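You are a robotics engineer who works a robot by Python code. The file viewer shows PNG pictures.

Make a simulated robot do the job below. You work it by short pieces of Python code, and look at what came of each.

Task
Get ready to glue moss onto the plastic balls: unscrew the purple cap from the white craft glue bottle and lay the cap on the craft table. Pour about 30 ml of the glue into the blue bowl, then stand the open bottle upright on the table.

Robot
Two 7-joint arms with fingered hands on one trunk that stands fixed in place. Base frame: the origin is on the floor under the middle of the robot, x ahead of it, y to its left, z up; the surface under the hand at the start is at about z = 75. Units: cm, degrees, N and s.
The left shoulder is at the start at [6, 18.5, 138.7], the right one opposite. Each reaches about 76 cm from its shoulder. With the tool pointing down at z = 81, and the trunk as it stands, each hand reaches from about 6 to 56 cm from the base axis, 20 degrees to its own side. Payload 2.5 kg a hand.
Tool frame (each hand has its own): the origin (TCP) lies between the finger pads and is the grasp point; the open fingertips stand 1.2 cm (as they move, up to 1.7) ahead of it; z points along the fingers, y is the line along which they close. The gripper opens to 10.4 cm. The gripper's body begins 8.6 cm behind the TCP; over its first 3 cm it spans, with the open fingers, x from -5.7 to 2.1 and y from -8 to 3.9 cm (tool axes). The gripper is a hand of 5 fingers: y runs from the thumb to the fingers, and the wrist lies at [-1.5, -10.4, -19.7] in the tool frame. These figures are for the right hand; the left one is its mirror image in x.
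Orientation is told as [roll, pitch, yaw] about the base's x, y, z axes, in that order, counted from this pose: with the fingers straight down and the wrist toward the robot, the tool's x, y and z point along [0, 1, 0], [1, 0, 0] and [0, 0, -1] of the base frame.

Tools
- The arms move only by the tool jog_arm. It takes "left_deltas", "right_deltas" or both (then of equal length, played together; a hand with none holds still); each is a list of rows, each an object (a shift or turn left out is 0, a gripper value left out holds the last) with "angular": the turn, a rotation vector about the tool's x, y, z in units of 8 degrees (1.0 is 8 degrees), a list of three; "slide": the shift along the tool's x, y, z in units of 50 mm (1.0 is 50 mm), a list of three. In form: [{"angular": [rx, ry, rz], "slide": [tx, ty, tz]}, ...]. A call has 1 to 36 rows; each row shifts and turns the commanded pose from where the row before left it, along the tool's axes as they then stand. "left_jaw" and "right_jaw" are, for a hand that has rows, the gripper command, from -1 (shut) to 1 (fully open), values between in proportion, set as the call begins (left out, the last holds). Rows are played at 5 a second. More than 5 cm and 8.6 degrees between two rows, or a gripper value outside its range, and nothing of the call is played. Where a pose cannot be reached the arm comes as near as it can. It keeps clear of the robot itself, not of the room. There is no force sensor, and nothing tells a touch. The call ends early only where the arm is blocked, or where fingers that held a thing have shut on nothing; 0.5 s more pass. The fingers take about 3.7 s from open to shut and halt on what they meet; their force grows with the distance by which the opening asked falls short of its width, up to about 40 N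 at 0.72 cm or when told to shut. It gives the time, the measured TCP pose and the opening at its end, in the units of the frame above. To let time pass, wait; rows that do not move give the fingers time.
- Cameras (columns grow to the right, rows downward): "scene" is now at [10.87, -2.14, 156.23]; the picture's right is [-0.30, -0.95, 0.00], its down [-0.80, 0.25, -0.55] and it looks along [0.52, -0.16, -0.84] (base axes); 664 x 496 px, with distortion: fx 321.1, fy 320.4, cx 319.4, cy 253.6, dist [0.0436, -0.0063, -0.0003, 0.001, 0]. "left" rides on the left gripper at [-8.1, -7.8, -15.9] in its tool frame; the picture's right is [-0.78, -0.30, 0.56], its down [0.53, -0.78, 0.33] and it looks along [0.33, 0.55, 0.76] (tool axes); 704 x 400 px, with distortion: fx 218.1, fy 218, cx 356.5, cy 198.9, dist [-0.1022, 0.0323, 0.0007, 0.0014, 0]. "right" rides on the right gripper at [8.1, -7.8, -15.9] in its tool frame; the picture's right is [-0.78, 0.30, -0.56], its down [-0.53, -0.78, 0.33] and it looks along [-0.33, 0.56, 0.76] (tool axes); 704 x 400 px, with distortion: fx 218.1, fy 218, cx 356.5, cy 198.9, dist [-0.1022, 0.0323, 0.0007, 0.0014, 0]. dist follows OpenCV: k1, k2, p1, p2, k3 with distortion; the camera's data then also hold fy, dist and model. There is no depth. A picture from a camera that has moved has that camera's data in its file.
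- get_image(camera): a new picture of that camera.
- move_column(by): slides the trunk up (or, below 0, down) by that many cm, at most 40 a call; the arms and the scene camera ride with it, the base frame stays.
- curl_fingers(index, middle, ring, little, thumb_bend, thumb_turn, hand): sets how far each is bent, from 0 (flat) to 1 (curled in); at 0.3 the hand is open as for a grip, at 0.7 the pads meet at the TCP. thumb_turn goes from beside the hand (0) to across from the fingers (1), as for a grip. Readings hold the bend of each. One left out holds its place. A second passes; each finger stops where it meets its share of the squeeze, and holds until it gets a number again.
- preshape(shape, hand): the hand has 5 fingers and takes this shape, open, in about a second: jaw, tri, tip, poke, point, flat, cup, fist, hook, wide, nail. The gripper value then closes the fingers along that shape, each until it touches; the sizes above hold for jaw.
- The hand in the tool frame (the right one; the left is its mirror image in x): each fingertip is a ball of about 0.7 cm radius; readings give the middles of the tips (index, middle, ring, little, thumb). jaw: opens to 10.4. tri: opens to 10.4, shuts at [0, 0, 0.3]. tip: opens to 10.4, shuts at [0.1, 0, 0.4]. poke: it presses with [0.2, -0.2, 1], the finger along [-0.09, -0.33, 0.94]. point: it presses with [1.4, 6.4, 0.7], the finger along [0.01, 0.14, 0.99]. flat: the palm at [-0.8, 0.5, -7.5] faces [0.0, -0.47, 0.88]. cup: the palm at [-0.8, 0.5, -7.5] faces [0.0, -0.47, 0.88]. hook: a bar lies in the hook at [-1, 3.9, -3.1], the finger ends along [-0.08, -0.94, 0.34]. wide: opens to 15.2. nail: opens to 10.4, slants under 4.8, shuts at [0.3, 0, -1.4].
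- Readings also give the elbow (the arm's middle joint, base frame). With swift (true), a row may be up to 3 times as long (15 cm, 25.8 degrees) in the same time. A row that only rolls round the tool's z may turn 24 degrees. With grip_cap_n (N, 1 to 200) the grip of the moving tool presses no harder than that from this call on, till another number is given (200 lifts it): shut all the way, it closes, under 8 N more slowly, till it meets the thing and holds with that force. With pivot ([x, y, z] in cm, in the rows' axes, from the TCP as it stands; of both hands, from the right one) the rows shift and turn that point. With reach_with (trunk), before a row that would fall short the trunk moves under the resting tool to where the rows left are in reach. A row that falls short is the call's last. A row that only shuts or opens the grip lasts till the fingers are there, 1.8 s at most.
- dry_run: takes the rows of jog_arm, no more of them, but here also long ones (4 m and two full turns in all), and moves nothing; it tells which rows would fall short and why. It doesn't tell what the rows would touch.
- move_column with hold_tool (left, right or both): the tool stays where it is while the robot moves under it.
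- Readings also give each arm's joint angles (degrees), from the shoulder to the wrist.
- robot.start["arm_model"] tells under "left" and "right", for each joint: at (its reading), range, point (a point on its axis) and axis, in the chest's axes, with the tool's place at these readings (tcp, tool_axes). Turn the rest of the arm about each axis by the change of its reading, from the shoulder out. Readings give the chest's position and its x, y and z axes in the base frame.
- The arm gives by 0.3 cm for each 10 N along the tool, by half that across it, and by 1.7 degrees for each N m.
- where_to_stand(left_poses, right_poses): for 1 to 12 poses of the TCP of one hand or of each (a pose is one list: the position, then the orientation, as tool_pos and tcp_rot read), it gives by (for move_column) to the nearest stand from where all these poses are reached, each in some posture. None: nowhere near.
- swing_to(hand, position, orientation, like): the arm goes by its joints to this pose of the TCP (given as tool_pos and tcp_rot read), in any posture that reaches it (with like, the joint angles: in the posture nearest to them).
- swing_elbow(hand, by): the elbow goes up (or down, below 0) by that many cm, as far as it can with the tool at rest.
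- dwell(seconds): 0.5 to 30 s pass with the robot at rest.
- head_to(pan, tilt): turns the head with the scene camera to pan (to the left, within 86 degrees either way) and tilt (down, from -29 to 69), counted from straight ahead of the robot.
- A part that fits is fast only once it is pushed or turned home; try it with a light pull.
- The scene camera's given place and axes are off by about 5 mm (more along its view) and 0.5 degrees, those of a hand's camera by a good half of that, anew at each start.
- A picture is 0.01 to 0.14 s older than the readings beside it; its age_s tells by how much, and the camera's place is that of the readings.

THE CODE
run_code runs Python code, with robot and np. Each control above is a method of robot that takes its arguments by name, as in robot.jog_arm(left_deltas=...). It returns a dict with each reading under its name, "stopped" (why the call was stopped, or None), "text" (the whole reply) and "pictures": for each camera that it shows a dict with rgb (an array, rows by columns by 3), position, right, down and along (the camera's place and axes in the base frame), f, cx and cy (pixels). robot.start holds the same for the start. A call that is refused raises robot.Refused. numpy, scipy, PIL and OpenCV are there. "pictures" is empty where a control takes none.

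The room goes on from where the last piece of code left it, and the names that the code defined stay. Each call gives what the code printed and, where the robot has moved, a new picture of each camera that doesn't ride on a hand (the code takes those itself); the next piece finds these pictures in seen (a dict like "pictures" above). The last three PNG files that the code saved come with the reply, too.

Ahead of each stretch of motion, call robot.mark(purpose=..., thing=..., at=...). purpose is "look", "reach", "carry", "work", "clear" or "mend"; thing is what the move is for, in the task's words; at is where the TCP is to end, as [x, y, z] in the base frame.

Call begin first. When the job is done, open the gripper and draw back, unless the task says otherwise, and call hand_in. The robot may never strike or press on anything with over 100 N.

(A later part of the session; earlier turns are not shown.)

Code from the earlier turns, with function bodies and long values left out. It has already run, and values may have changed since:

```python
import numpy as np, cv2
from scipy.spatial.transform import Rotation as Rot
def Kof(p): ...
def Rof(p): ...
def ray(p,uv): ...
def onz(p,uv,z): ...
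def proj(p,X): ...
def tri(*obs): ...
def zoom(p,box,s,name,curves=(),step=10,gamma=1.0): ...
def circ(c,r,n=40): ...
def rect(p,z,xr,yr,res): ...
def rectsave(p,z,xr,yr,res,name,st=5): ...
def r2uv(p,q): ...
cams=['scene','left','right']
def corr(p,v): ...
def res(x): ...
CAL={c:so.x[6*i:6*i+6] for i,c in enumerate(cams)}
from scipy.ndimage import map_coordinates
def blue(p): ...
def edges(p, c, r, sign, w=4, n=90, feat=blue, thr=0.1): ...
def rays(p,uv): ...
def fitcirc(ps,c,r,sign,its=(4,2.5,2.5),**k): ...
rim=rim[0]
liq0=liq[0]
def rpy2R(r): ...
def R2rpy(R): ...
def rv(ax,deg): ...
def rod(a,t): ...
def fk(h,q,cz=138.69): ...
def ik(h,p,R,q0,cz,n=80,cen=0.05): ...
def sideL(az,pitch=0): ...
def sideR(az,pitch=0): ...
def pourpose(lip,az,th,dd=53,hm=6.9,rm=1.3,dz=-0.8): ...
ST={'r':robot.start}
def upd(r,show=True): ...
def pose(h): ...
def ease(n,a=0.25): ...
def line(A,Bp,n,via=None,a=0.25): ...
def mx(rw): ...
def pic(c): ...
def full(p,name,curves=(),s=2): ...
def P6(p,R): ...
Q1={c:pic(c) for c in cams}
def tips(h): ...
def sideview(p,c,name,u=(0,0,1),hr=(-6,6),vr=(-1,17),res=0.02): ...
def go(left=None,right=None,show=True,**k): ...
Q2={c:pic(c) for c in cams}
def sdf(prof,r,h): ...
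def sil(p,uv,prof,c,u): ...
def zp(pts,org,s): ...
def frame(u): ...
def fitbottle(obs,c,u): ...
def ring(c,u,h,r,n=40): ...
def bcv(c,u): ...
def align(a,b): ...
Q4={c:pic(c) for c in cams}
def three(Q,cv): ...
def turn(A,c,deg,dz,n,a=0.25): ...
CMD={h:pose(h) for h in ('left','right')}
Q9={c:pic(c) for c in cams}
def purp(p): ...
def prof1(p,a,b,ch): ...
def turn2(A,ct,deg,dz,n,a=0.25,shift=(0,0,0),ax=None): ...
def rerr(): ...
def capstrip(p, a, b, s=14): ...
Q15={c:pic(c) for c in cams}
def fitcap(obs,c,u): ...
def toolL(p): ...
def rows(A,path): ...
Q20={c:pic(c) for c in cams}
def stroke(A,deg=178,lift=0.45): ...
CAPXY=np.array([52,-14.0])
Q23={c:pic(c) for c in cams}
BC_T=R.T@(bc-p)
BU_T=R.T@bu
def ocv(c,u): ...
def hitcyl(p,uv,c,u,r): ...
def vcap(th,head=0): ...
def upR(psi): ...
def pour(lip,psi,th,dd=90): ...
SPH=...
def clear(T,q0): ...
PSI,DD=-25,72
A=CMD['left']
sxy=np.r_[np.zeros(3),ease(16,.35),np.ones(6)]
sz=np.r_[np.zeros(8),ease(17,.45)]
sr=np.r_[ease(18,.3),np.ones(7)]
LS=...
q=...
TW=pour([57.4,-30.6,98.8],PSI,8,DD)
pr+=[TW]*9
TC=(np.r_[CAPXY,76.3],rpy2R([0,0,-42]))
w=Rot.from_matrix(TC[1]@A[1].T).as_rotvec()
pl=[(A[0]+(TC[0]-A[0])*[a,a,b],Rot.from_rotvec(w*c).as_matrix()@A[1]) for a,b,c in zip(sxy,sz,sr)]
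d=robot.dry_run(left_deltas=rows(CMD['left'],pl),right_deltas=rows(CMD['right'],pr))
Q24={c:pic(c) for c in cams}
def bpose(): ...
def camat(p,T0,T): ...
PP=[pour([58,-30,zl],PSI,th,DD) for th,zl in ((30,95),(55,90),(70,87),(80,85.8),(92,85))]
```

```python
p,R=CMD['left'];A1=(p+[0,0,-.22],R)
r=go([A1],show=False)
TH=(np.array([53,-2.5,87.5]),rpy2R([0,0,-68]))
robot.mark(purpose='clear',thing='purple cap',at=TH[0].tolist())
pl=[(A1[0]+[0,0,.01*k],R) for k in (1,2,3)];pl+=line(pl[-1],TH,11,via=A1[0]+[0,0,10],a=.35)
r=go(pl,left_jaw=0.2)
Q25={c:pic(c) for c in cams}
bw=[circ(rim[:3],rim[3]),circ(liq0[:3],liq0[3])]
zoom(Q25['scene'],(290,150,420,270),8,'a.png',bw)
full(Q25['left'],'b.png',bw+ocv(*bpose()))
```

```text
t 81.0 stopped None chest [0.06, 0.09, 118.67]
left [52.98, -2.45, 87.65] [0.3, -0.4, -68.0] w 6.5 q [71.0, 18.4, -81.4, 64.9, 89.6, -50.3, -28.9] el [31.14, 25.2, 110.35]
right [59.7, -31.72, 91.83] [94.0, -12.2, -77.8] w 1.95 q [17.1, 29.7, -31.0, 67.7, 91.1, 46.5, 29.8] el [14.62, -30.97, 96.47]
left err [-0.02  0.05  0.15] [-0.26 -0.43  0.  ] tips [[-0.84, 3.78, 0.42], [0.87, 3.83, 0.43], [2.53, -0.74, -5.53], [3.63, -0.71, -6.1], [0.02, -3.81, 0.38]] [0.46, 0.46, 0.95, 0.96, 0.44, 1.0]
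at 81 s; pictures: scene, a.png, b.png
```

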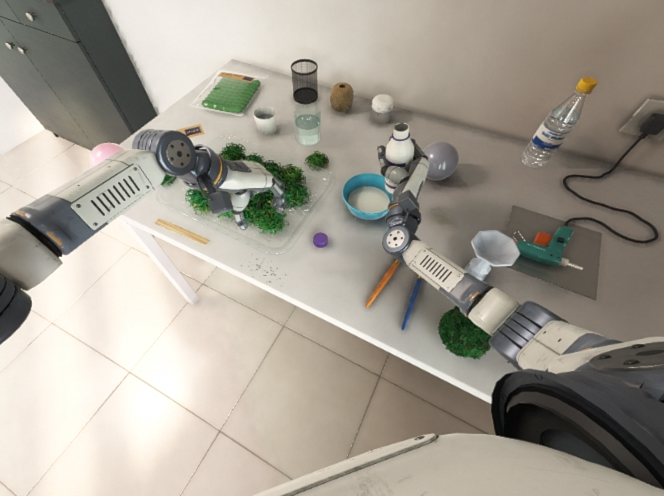

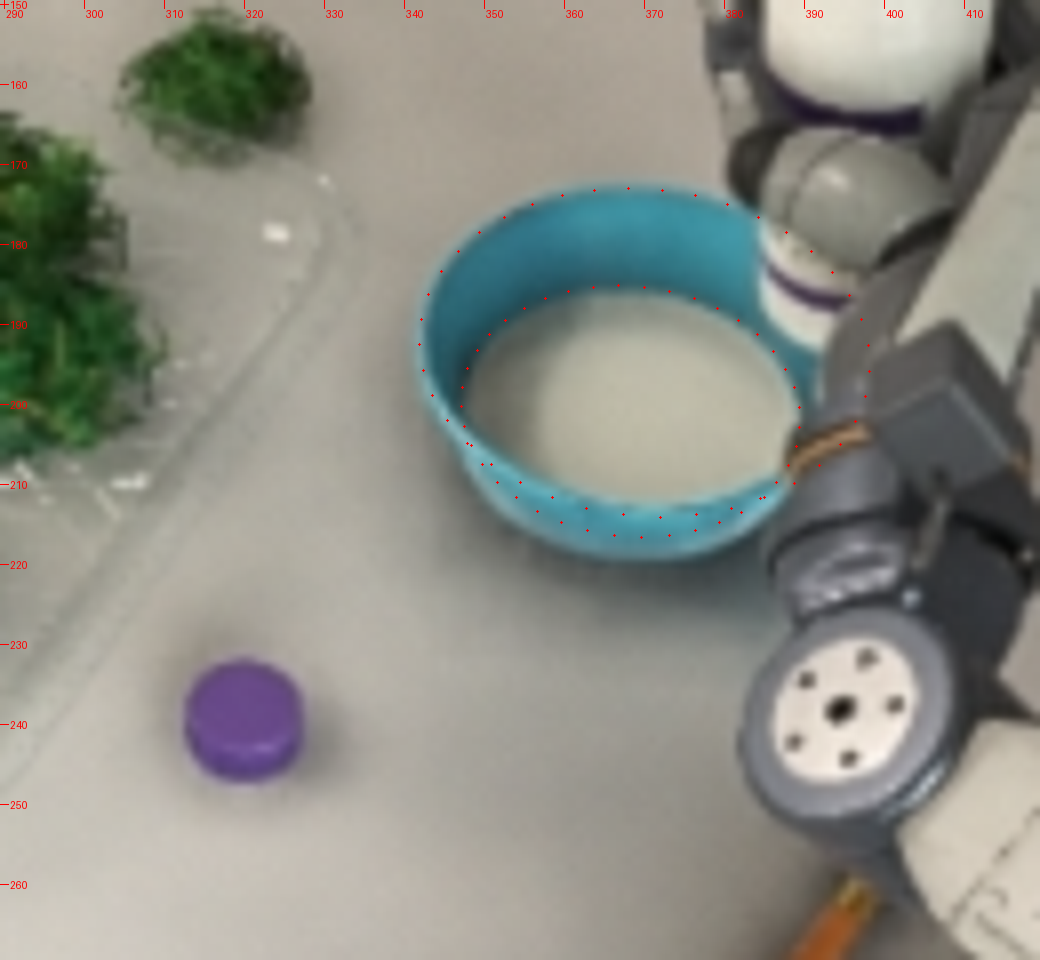

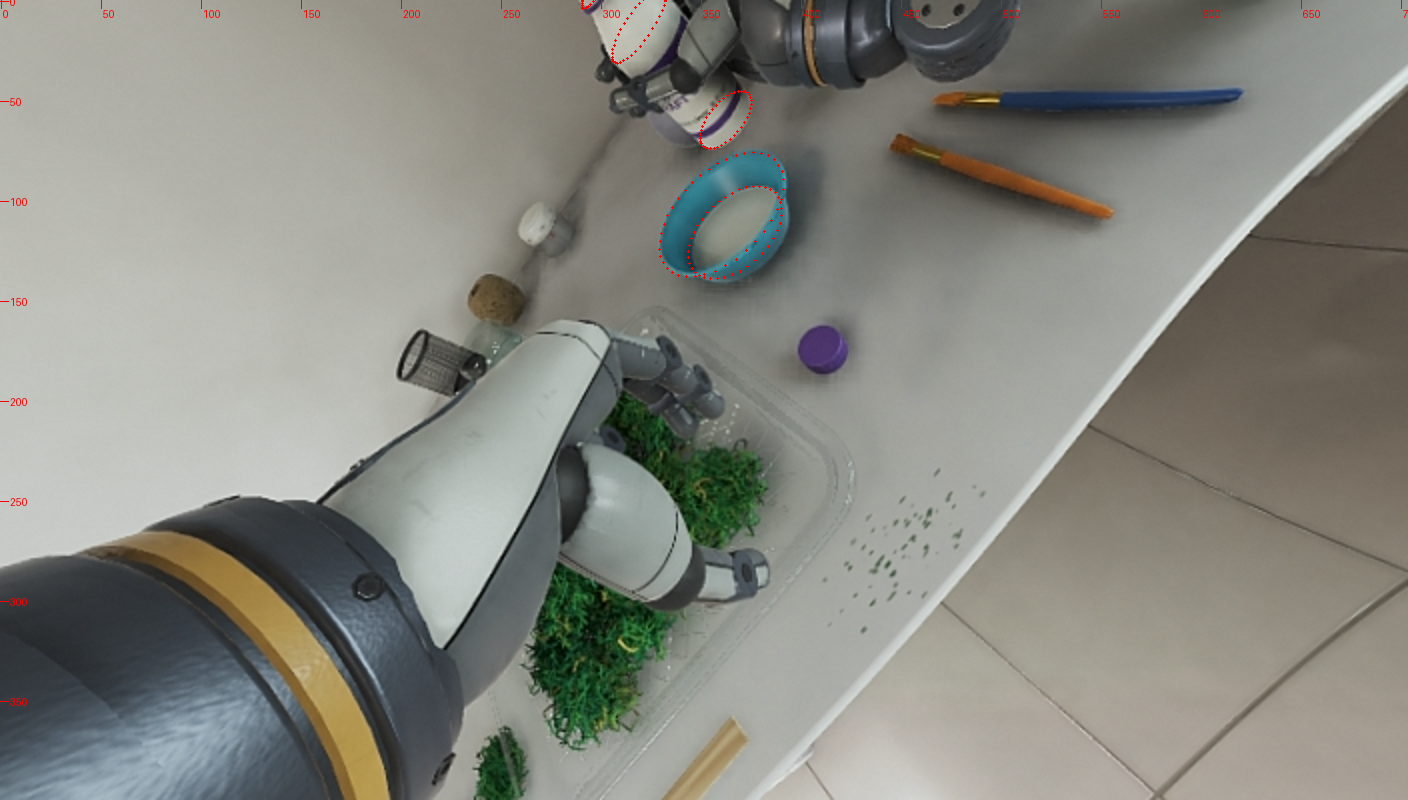

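```python
def redf(p): return p['rgb'][...,0].astype(float)/255
def lum(p): return p['rgb'].astype(float)@[.299,.587,.114]/255
SL=0.33
def level(p,z0=76.77,arc=65,feat=redf,ret=False,w=3.0,cen=(58.97,-28.95)):
    cen=np.array(cen);z=z0
    for it in range(2):
        E=edges(p,[*cen,z],5.15+SL*(z-76.77),-1,w=w,n=240,feat=feat,thr=0.06)
        o,d=rays(p,E);zs=np.linspace(75.8,78.6,281)
        X=o+d[:,None]*((zs-o[2])/d[:,2:])[...,None];g=np.linalg.norm(X[...,:2]-cen,axis=-1)-(5.15+SL*(zs-76.77))
        v=cen-o[:2];v/=np.linalg.norm(v);Xm=o+d*((z-o[2])/d[:,2:]);rr=Xm[:,:2]-cen
        ang=np.degrees(np.arctan2(v[0]*rr[:,1]-v[1]*rr[:,0],rr@v));ok=abs(ang)<arc
        zz=np.array([np.interp(0,-gi,zs) for gi in g[ok]]);m=np.median(zz);z=zz[abs(zz-m)<.08].mean()
    return (z,ang[ok],zz) if ret else round(float(z),3)
print('scene',[level(Q['scene']) for Q in (Q1,Q2,Q4,Q9,Q15,Q20,Q23,Q24,Q25)])
print('scene lum',[level(Q['scene'],feat=lum) for Q in (Q1,Q2,Q4,Q9,Q15,Q20,Q23,Q24,Q25)])
print('left',[level(Q['left']) for Q in (Q24,Q25)],[level(pic('left')) for k in range(3)])
S0=Q25['scene']
def fix(p,ref): q=dict(ref);q['rgb']=p['rgb'];return q
print('scene fixed pose',[level(fix(Q['scene'],S0)) for Q in (Q1,Q2,Q4,Q9,Q15,Q20,Q23,Q24,Q25)])
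sideview(Q9['right'],[58.97,-28.95,75],'a.png',hr=(-9,9),vr=(-3,8),res=.015)
sideview(Q24['left'],[58.97,-28.95,75],'b.png',hr=(-9,9),vr=(-4,9),res=.015)
zoom(Q25['left'],(310,55,410,150),10,'c.png')
```

```text
scene [76.623, 76.614, 76.622, 76.636, 76.638, 76.634, 76.629, 76.605, 76.606]
scene lum [76.611, 76.602, 76.61, 76.625, 76.627, 76.623, 76.617, 76.586, 76.589]
left [76.545, 76.597] [76.597, 76.598, 76.598]
scene fixed pose [76.533, 76.602, 76.587, 76.628, 76.622, 76.652, 76.561, 76.576, 76.606]
at 81 s; pictures: a.png, b.png, c.png
```

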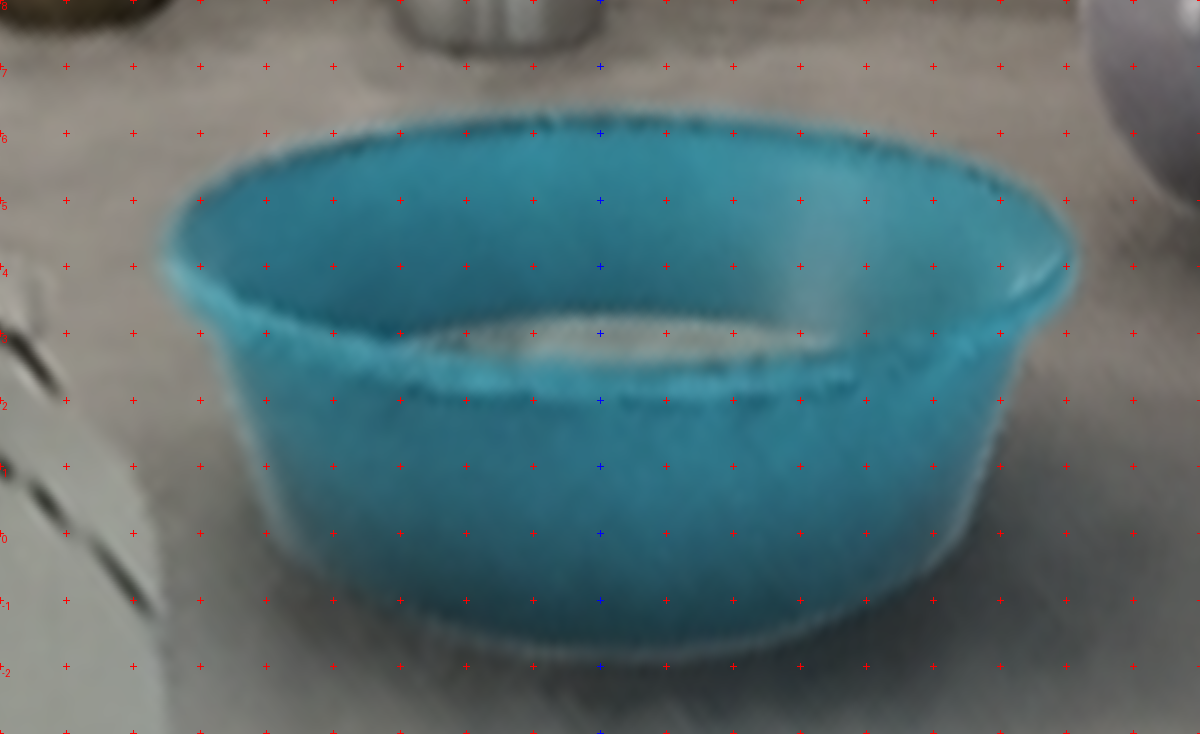

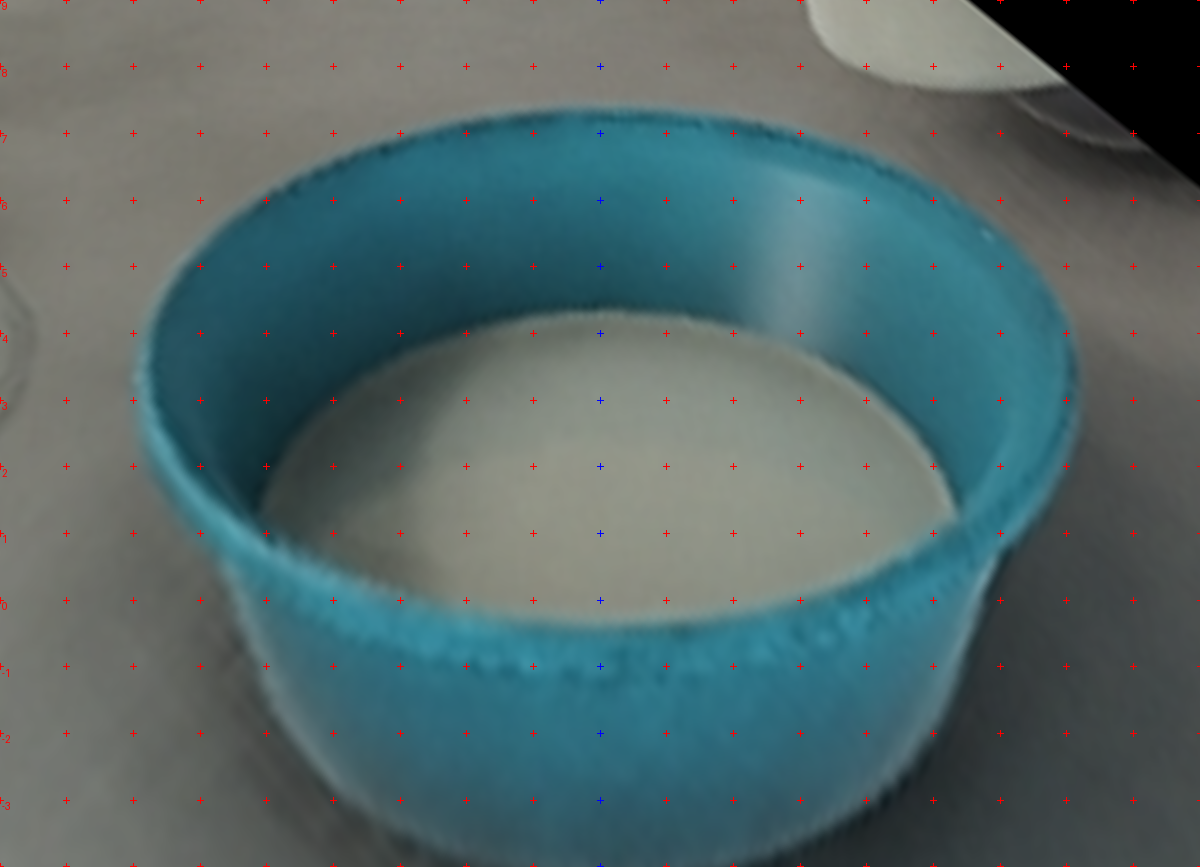

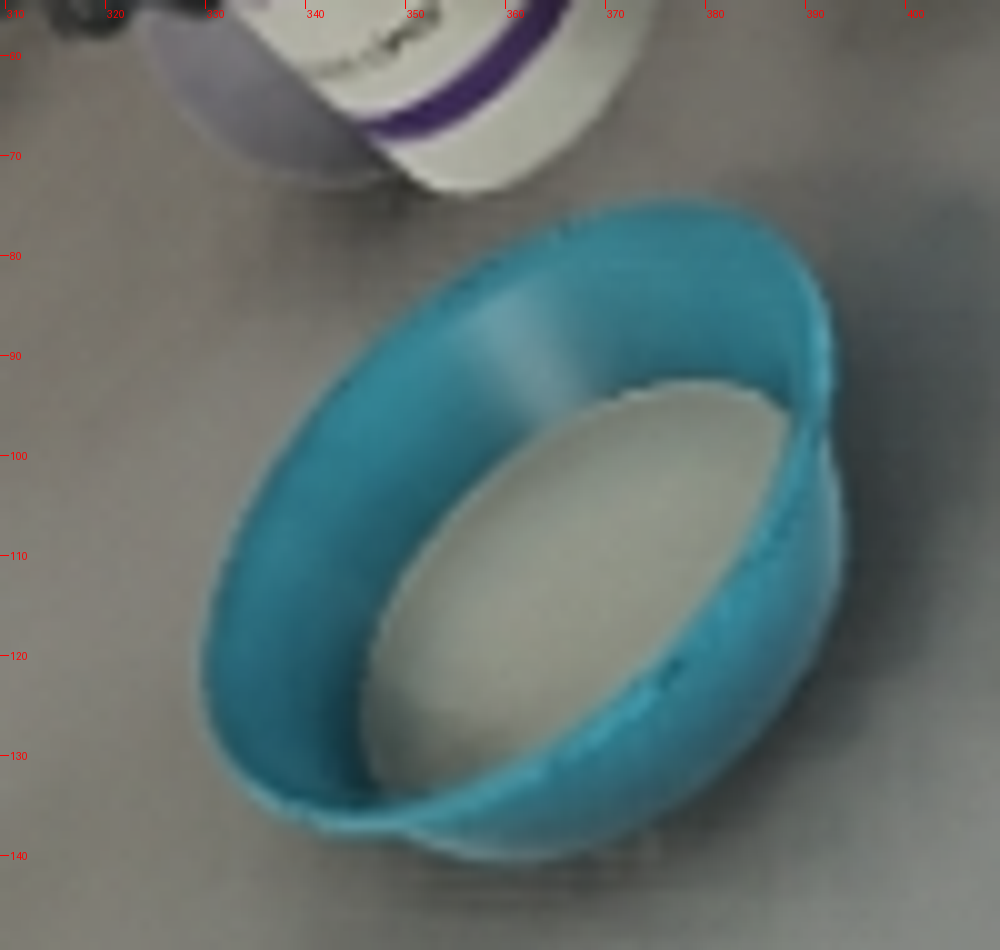

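```python
from scipy.interpolate import PchipInterpolator
SL=0.28
L0=Q25['left'];Z0={'scene':np.mean([level(Q['scene']) for Q in (Q23,Q24,Q25)]),'left':level(L0)};print(Z0)
def ml(z,z0): dz=z-z0;r0=5.12;r1=r0+SL*dz;return round(float(np.pi*dz*(r0*r0+r0*r1+r1*r1)/3),1)
ZL=PchipInterpolator([0,8,30,55,70,80,92,110],[99.5,98.8,95.2,90.2,87.2,86,85.3,85])
def PT(th):
    s=np.clip((th-8)/45,0,1);return pour([57.4+.7*s,-30.6+.8*s,float(ZL(th))],PSI,th,DD)
G={'th':8.0,'zs':Z0['scene'],'zl':Z0['left']};LOG=[]
def tilt(th,n,a=.3):
    r=go(right=[PT(G['th']+(th-G['th'])*s) for s in ease(n,a)],show=False);G['th']=th;return r
def gauge(save=True):
    Q={c:pic(c) for c in cams};G['Q']=Q
    G['zs']=level(Q['scene'],G['zs']);G['zl']=level(fix(Q['left'],L0),G['zl'])
    c,u=bpose();row=(ST['r']['t'],G['th'],round(float(np.degrees(np.arccos(u[2]))),1),ml(G['zs'],Z0['scene']),ml(G['zl'],Z0['left']));LOG.append((row,Q));print('t,cmd,tilt,ml scene,ml left',row)
    if save: shots(Q)
    return row
def shots(Q):
    zoom(Q['scene'],(320,130,450,250),7,'a.png');zoom(Q['left'],(290,20,420,150),7,'b.png');zoom(Q['right'],(140,110,440,400),3,'c.png')
robot.mark(purpose='work',thing='glue into the blue bowl',at=PT(80)[0].tolist())
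r=tilt(60,13);upd(r);rerr();gauge()
```

```text
{'scene': np.float64(76.60633333333334), 'left': 76.592}
t 83.9 stopped None chest [0.05, 0.09, 118.68]
left [53.0, -2.47, 87.67] [0.3, -0.4, -67.9] w 6.5 q [71.0, 18.4, -81.4, 64.8, 89.5, -50.4, -28.9] el [30.9, 25.2, 110.45]
right [56.6, -34.9, 83.88] [42.2, -34.6, -55.3] w 1.81 q [11.4, 41.5, -32.4, 80.1, 125.0, 39.5, -38.3] el [11.9, -35.75, 98.34]
right err [ 0.07 -0.11 -0.32] [ 0.61 -0.21 -0.09] [[0.58, 1.12, 0.12], [-1.01, -0.07, -0.23], [-2.58, 0.23, -0.31], [-4.41, 1.52, -1.12], [0.06, -1.48, -0.11]]
t,cmd,tilt,ml scene,ml left (83.9, 60, 59.4, -0.4, 0.7)
at 84 s; pictures: scene, a.png, b.png, c.png
```

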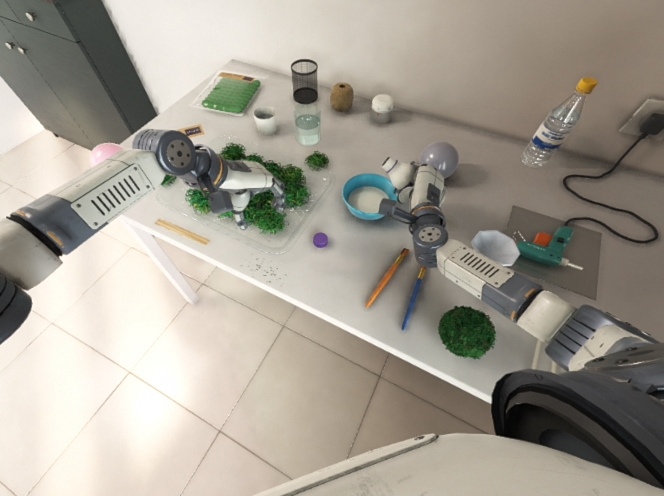

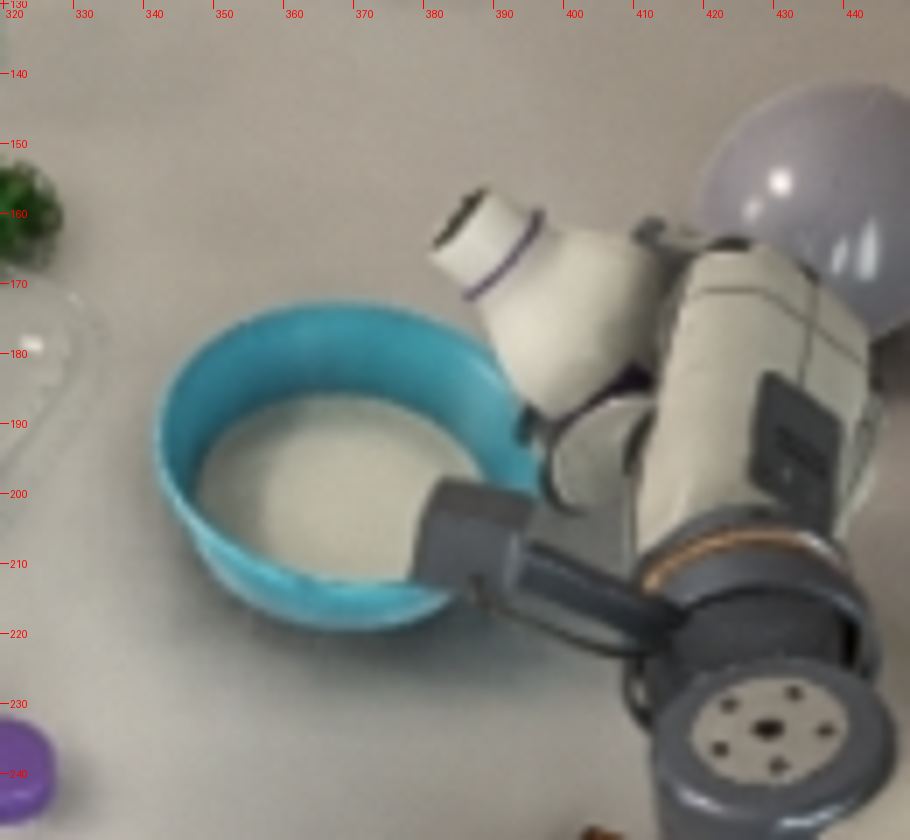

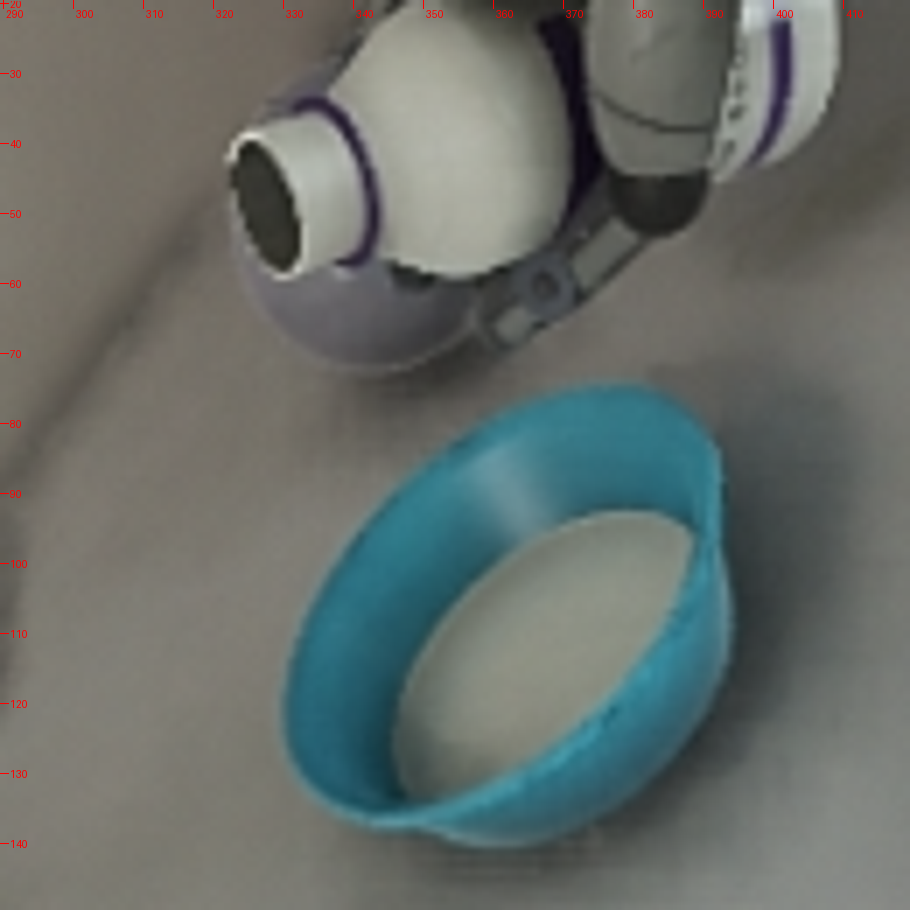

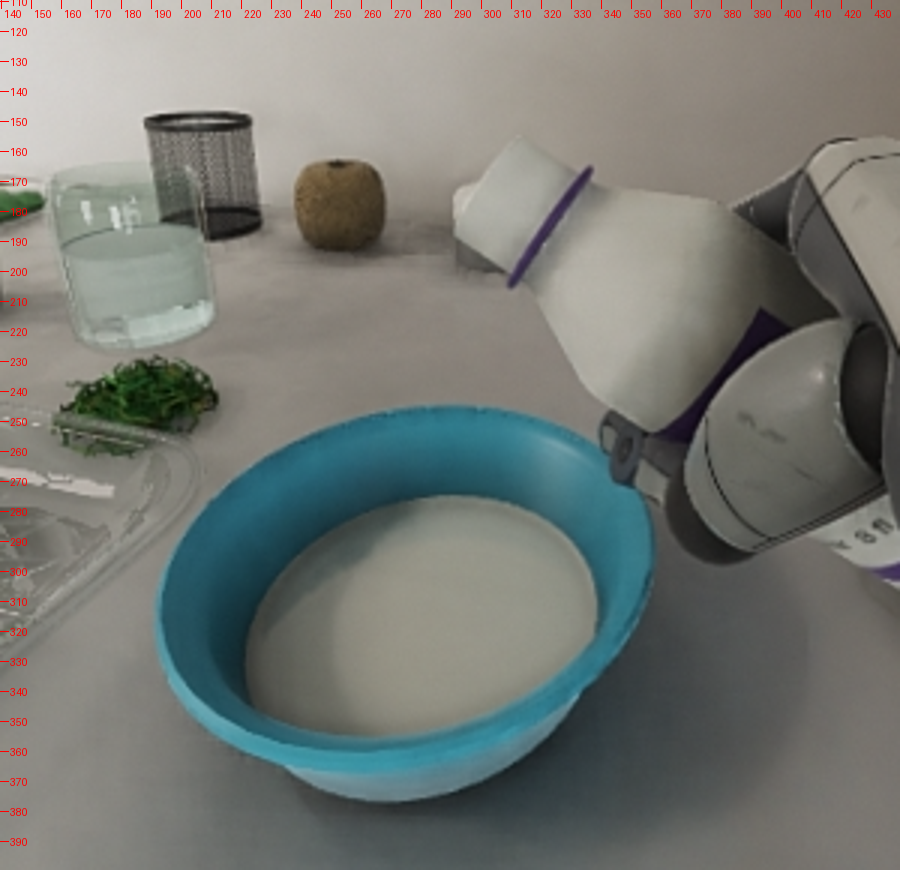

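```python
import time
Z0['left']=G['zl'];Z0['scene']=G['zs'];QP0=G['Q']
for th in (65,69,72,74.5,76.5,78):
    r=tilt(th,3 if th<70 else 2);t0=time.time();row=gauge(False)
    if r['stopped'] or row[4]>1.3: break
print(time.time()-t0);shots(G['Q']);upd(r);rerr()
```

```text
t,cmd,tilt,ml scene,ml left (85.3, 65, 64.8, 0.6, 1.2)
t,cmd,tilt,ml scene,ml left (86.2, 69, 68.4, 0.6, -1.1)
t,cmd,tilt,ml scene,ml left (87.1, 72, 71.6, 0.4, -2.0)
t,cmd,tilt,ml scene,ml left (88.0, 74.5, 74.2, -0.2, -0.8)
t,cmd,tilt,ml scene,ml left (88.7, 76.5, 76.1, 0.3, -0.9)
t,cmd,tilt,ml scene,ml left (89.5, 78, 77.4, 0.2, -0.9)
5.998680591583252
t 89.5 stopped None chest [0.06, 0.09, 118.68]
left [53.0, -2.47, 87.67] [0.3, -0.4, -67.9] w 6.5 q [71.0, 18.4, -81.4, 64.8, 89.5, -50.4, -28.9] el [30.9, 25.2, 110.45]
right [55.6, -35.75, 82.61] [20.2, -36.3, -42.2] w 1.81 q [15.1, 45.0, -37.8, 83.7, 140.8, 45.7, -64.0] el [12.67, -36.65, 100.02]
right err [-0.05 -0.01 -0.33] [ 0.72 -0.15  0.04] [[0.58, 1.12, 0.12], [-1.01, -0.07, -0.23], [-2.58, 0.23, -0.31], [-4.41, 1.52, -1.12], [0.06, -1.48, -0.11]]
at 90 s; pictures: scene, a.png, b.png, c.png
```

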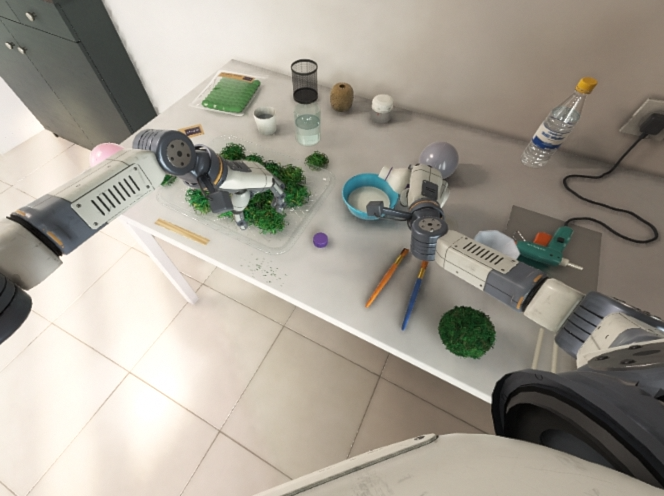

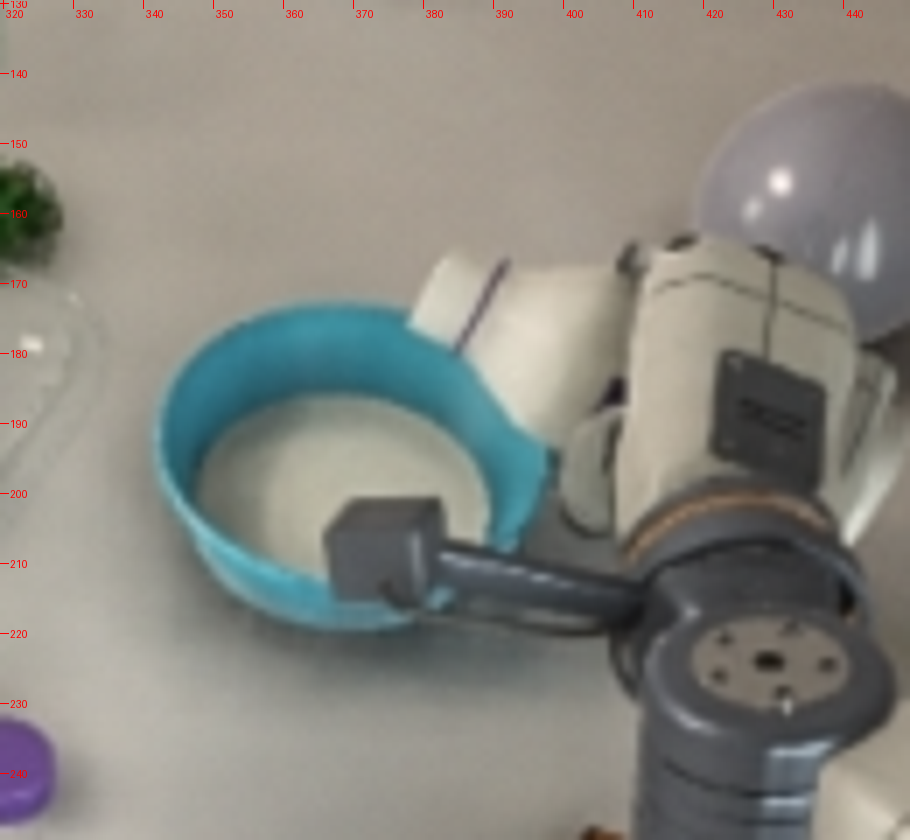

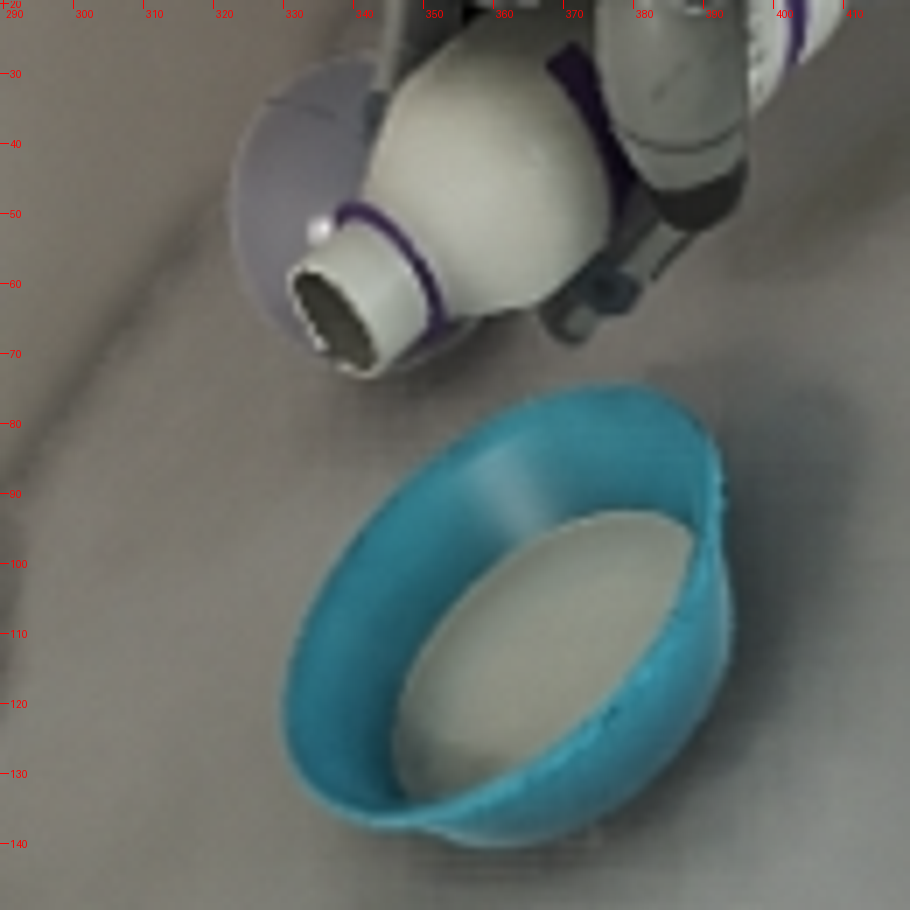

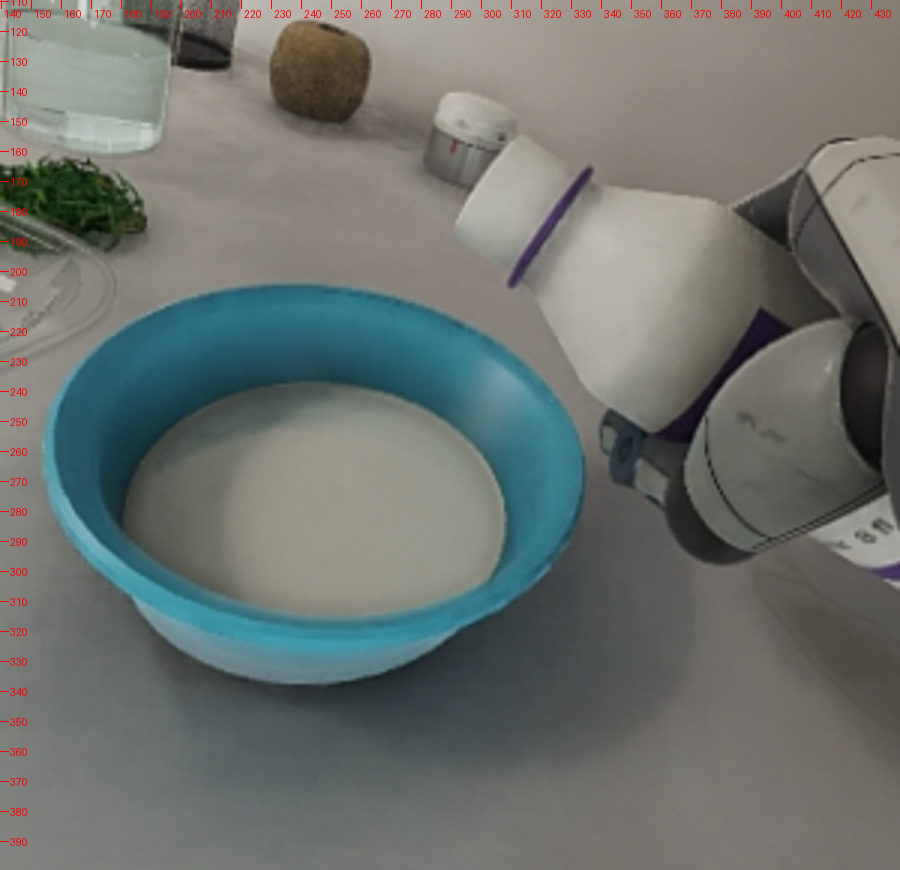

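```python
Z0['left']=G['zl'];Z0['scene']=G['zs'];QP1=G['Q']
t0=time.time();level(QP1['left']);print('level time',time.time()-t0)
def stream(p):
    t=np.radians(np.linspace(-75,15,120));X=np.c_[58.97+5.75*np.cos(t),-28.95+5.75*np.sin(t),np.full(120,78.6)]
    uv=proj(p,X);v=map_coordinates(blue(p),[uv[:,1],uv[:,0]],order=1);return int((v<0.1).sum()),round(float(v.min()),2)
print(stream(QP1['right']),[level(Q['right']) for _,Q in LOG])
for th in (79.5,81,82.5,84,85.5):
    r=tilt(th,2);row=gauge(False);s=stream(G['Q']['right']);print(s)
    if r['stopped'] or row[4]>1.5 or s[1]<0.15: break
shots(G['Q'])
```

```text
level time 0.016681194305419922
(0, 0.19) [76.631, 76.52, 76.573, 76.609, 76.608, 76.516, 76.68]
t,cmd,tilt,ml scene,ml left (93.2, 79.5, 79.1, 0.1, 0.7)
(0, 0.19)
t,cmd,tilt,ml scene,ml left (93.9, 81, 80.5, 0.0, 0.0)
(0, 0.19)
t,cmd,tilt,ml scene,ml left (94.6, 82.5, 82.2, -0.1, 0.0)
(0, 0.18)
t,cmd,tilt,ml scene,ml left (95.3, 84, 83.4, 0.3, 0.0)
(0, 0.18)
t,cmd,tilt,ml scene,ml left (96.3, 85.5, 85.1, -7.5, -5.6)
(4, 0.02)
at 96 s; pictures: scene, a.png, b.png, c.png
```

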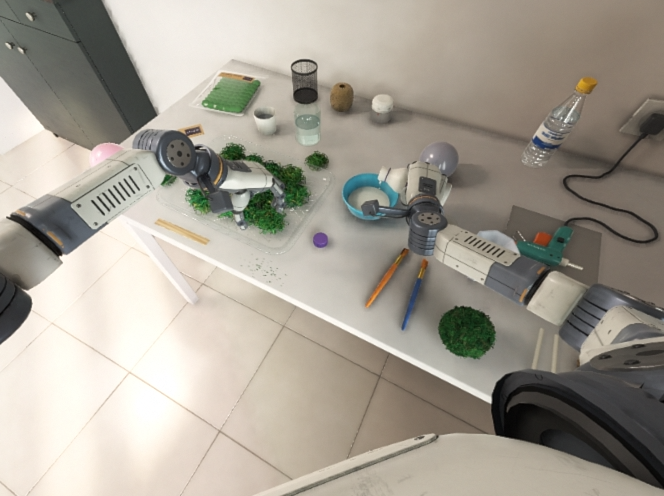

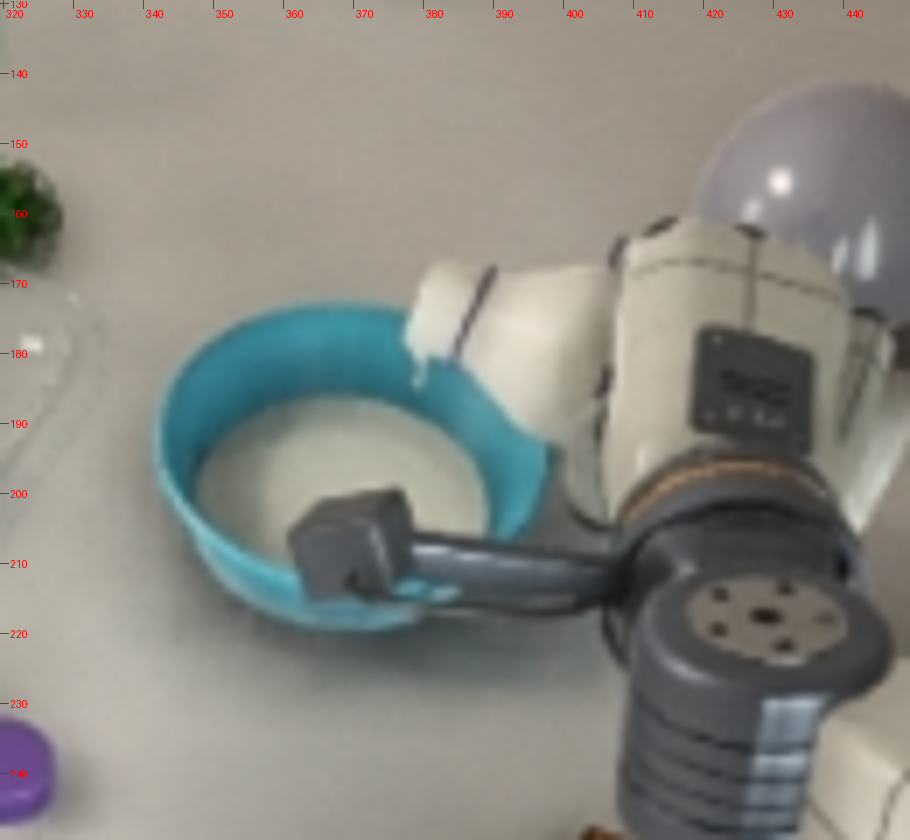

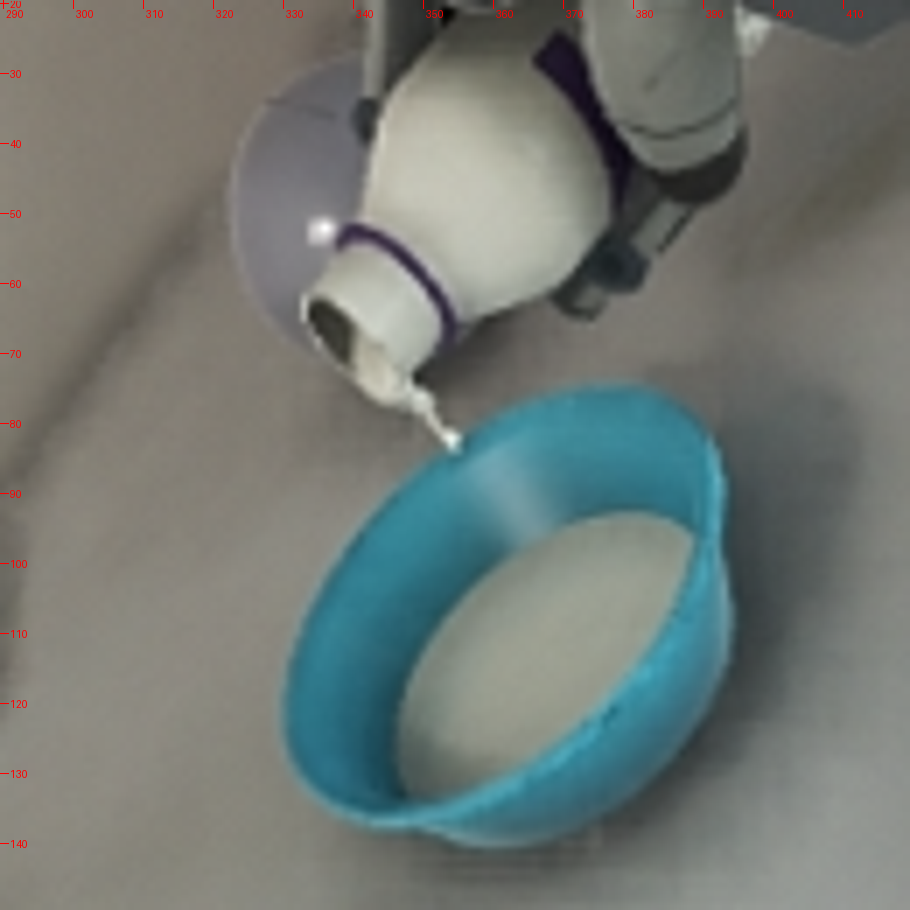

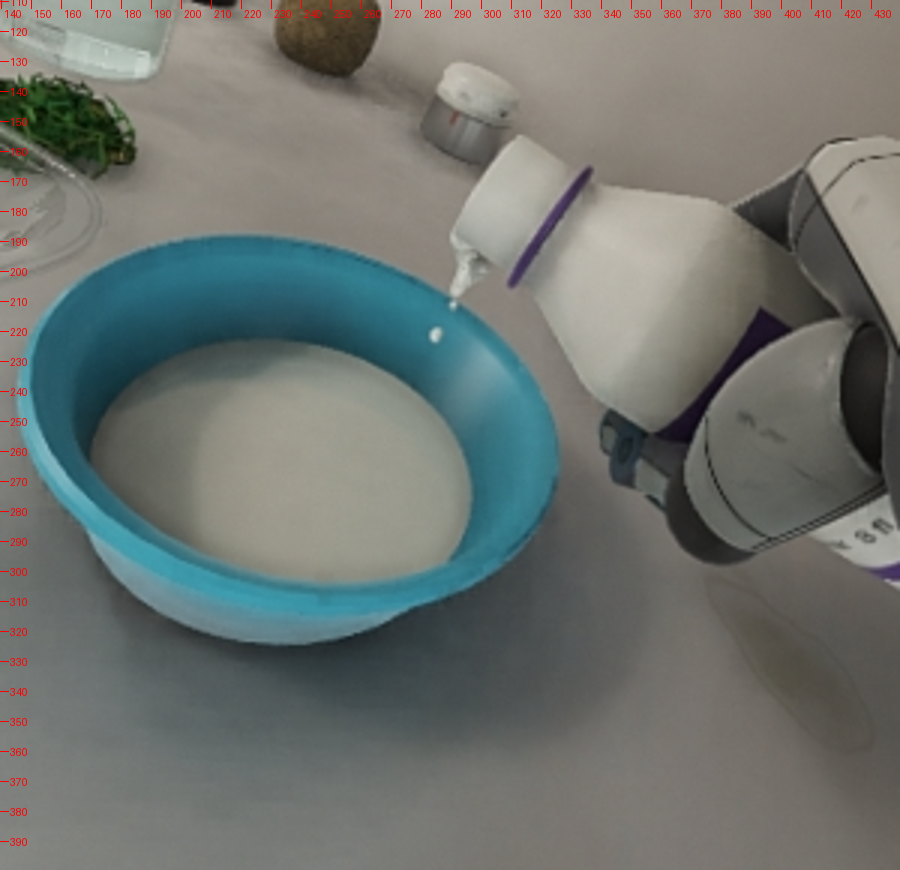

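```python
ZA=dict(Z0);Z0={'scene':G['zs'],'left':G['zl']};QON=G['Q']
H=[(96.3,0.)];FR=[]
def quick():
    a=robot.get_image(camera='left');pl_=corr(a['pictures']['left'],CAL['left']);ps_=pic('scene');pr_=pic('right')
    G['zl']=level(fix(pl_,L0),G['zl'],w=4.5);G['zs']=level(ps_,G['zs'],w=3.5)
    FR.append({'left':pl_,'scene':ps_,'right':pr_});G['Q']=FR[-1]
    return a.get('t'),ml(G['zl'],Z0['left']),ml(G['zs'],Z0['scene'])
def back(to=50):
    ths=list(np.arange(G['th']-8,to+5,-8))+[to+2.5,to];r=go(right=[PT(t) for t in ths],show=False);G['th']=to;return r
try:
    for k in range(40):
        t,vl,vs=quick()
        if t is None: t=ST['r']['t'] if k else 99.2
        v=(vl+vs)/2;H.append((t,v));j=max(0,len(H)-3);rate=max(0,(v-H[j][1])/max(t-H[j][0],.3));print(t,G['th'],vl,vs,round(rate,1))
        if not np.isfinite(v) or max(vl,vs)+rate*0.9>=28.5 or abs(vl-vs)>8: break
        if rate<1.2 and k>=2 and G['th']<92: tilt(G['th']+0.8,1)
        else: upd(robot.dwell(seconds=0.5),False)
finally:
    r=back(50)
print(r['t'],quick());upd(robot.dwell(seconds=1.0),False);print(quick())
zoom(FR[-3]['right'],(140,110,440,400),3,'a.png');zoom(FR[-1]['left'],(290,10,420,150),7,'b.png');zoom(FR[-1]['right'],(140,110,440,400),3,'c.png')
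```

```text
99.2 85.5 8.7 7.8 2.8
99.8 85.5 9.9 9.4 2.8
100.4 85.5 10.9 9.9 1.8
101.0 85.5 11.8 10.9 1.4
101.6 85.5 12.8 12.6 1.9
102.2 85.5 13.5 13.4 1.7
102.8 85.5 16.1 14.8 2.3
103.4 85.5 16.7 16.9 2.8
104.0 85.5 17.3 16.8 1.3
104.6 85.5 19.2 18.3 1.6
105.2 85.5 20.1 18.4 1.8
105.8 85.5 21.1 19.7 1.4
106.3 85.5 21.9 20.0 1.5
106.9 85.5 22.2 21.2 1.2
107.5 86.3 23.7 22.7 1.9
108.1 86.3 24.2 22.7 1.5
108.7 86.3 24.9 23.5 0.8
109.4 87.1 25.5 24.9 1.3
109.9 87.1 24.9 25.4 0.8
110.4 87.89999999999999 25.3 24.4 0
111.1 88.69999999999999 27.4 27.8 2.0
112.7 (None, 30.5, 27.8)
(None, 31.7, 27.9)
at 114 s; pictures: scene, a.png, b.png, c.png
```

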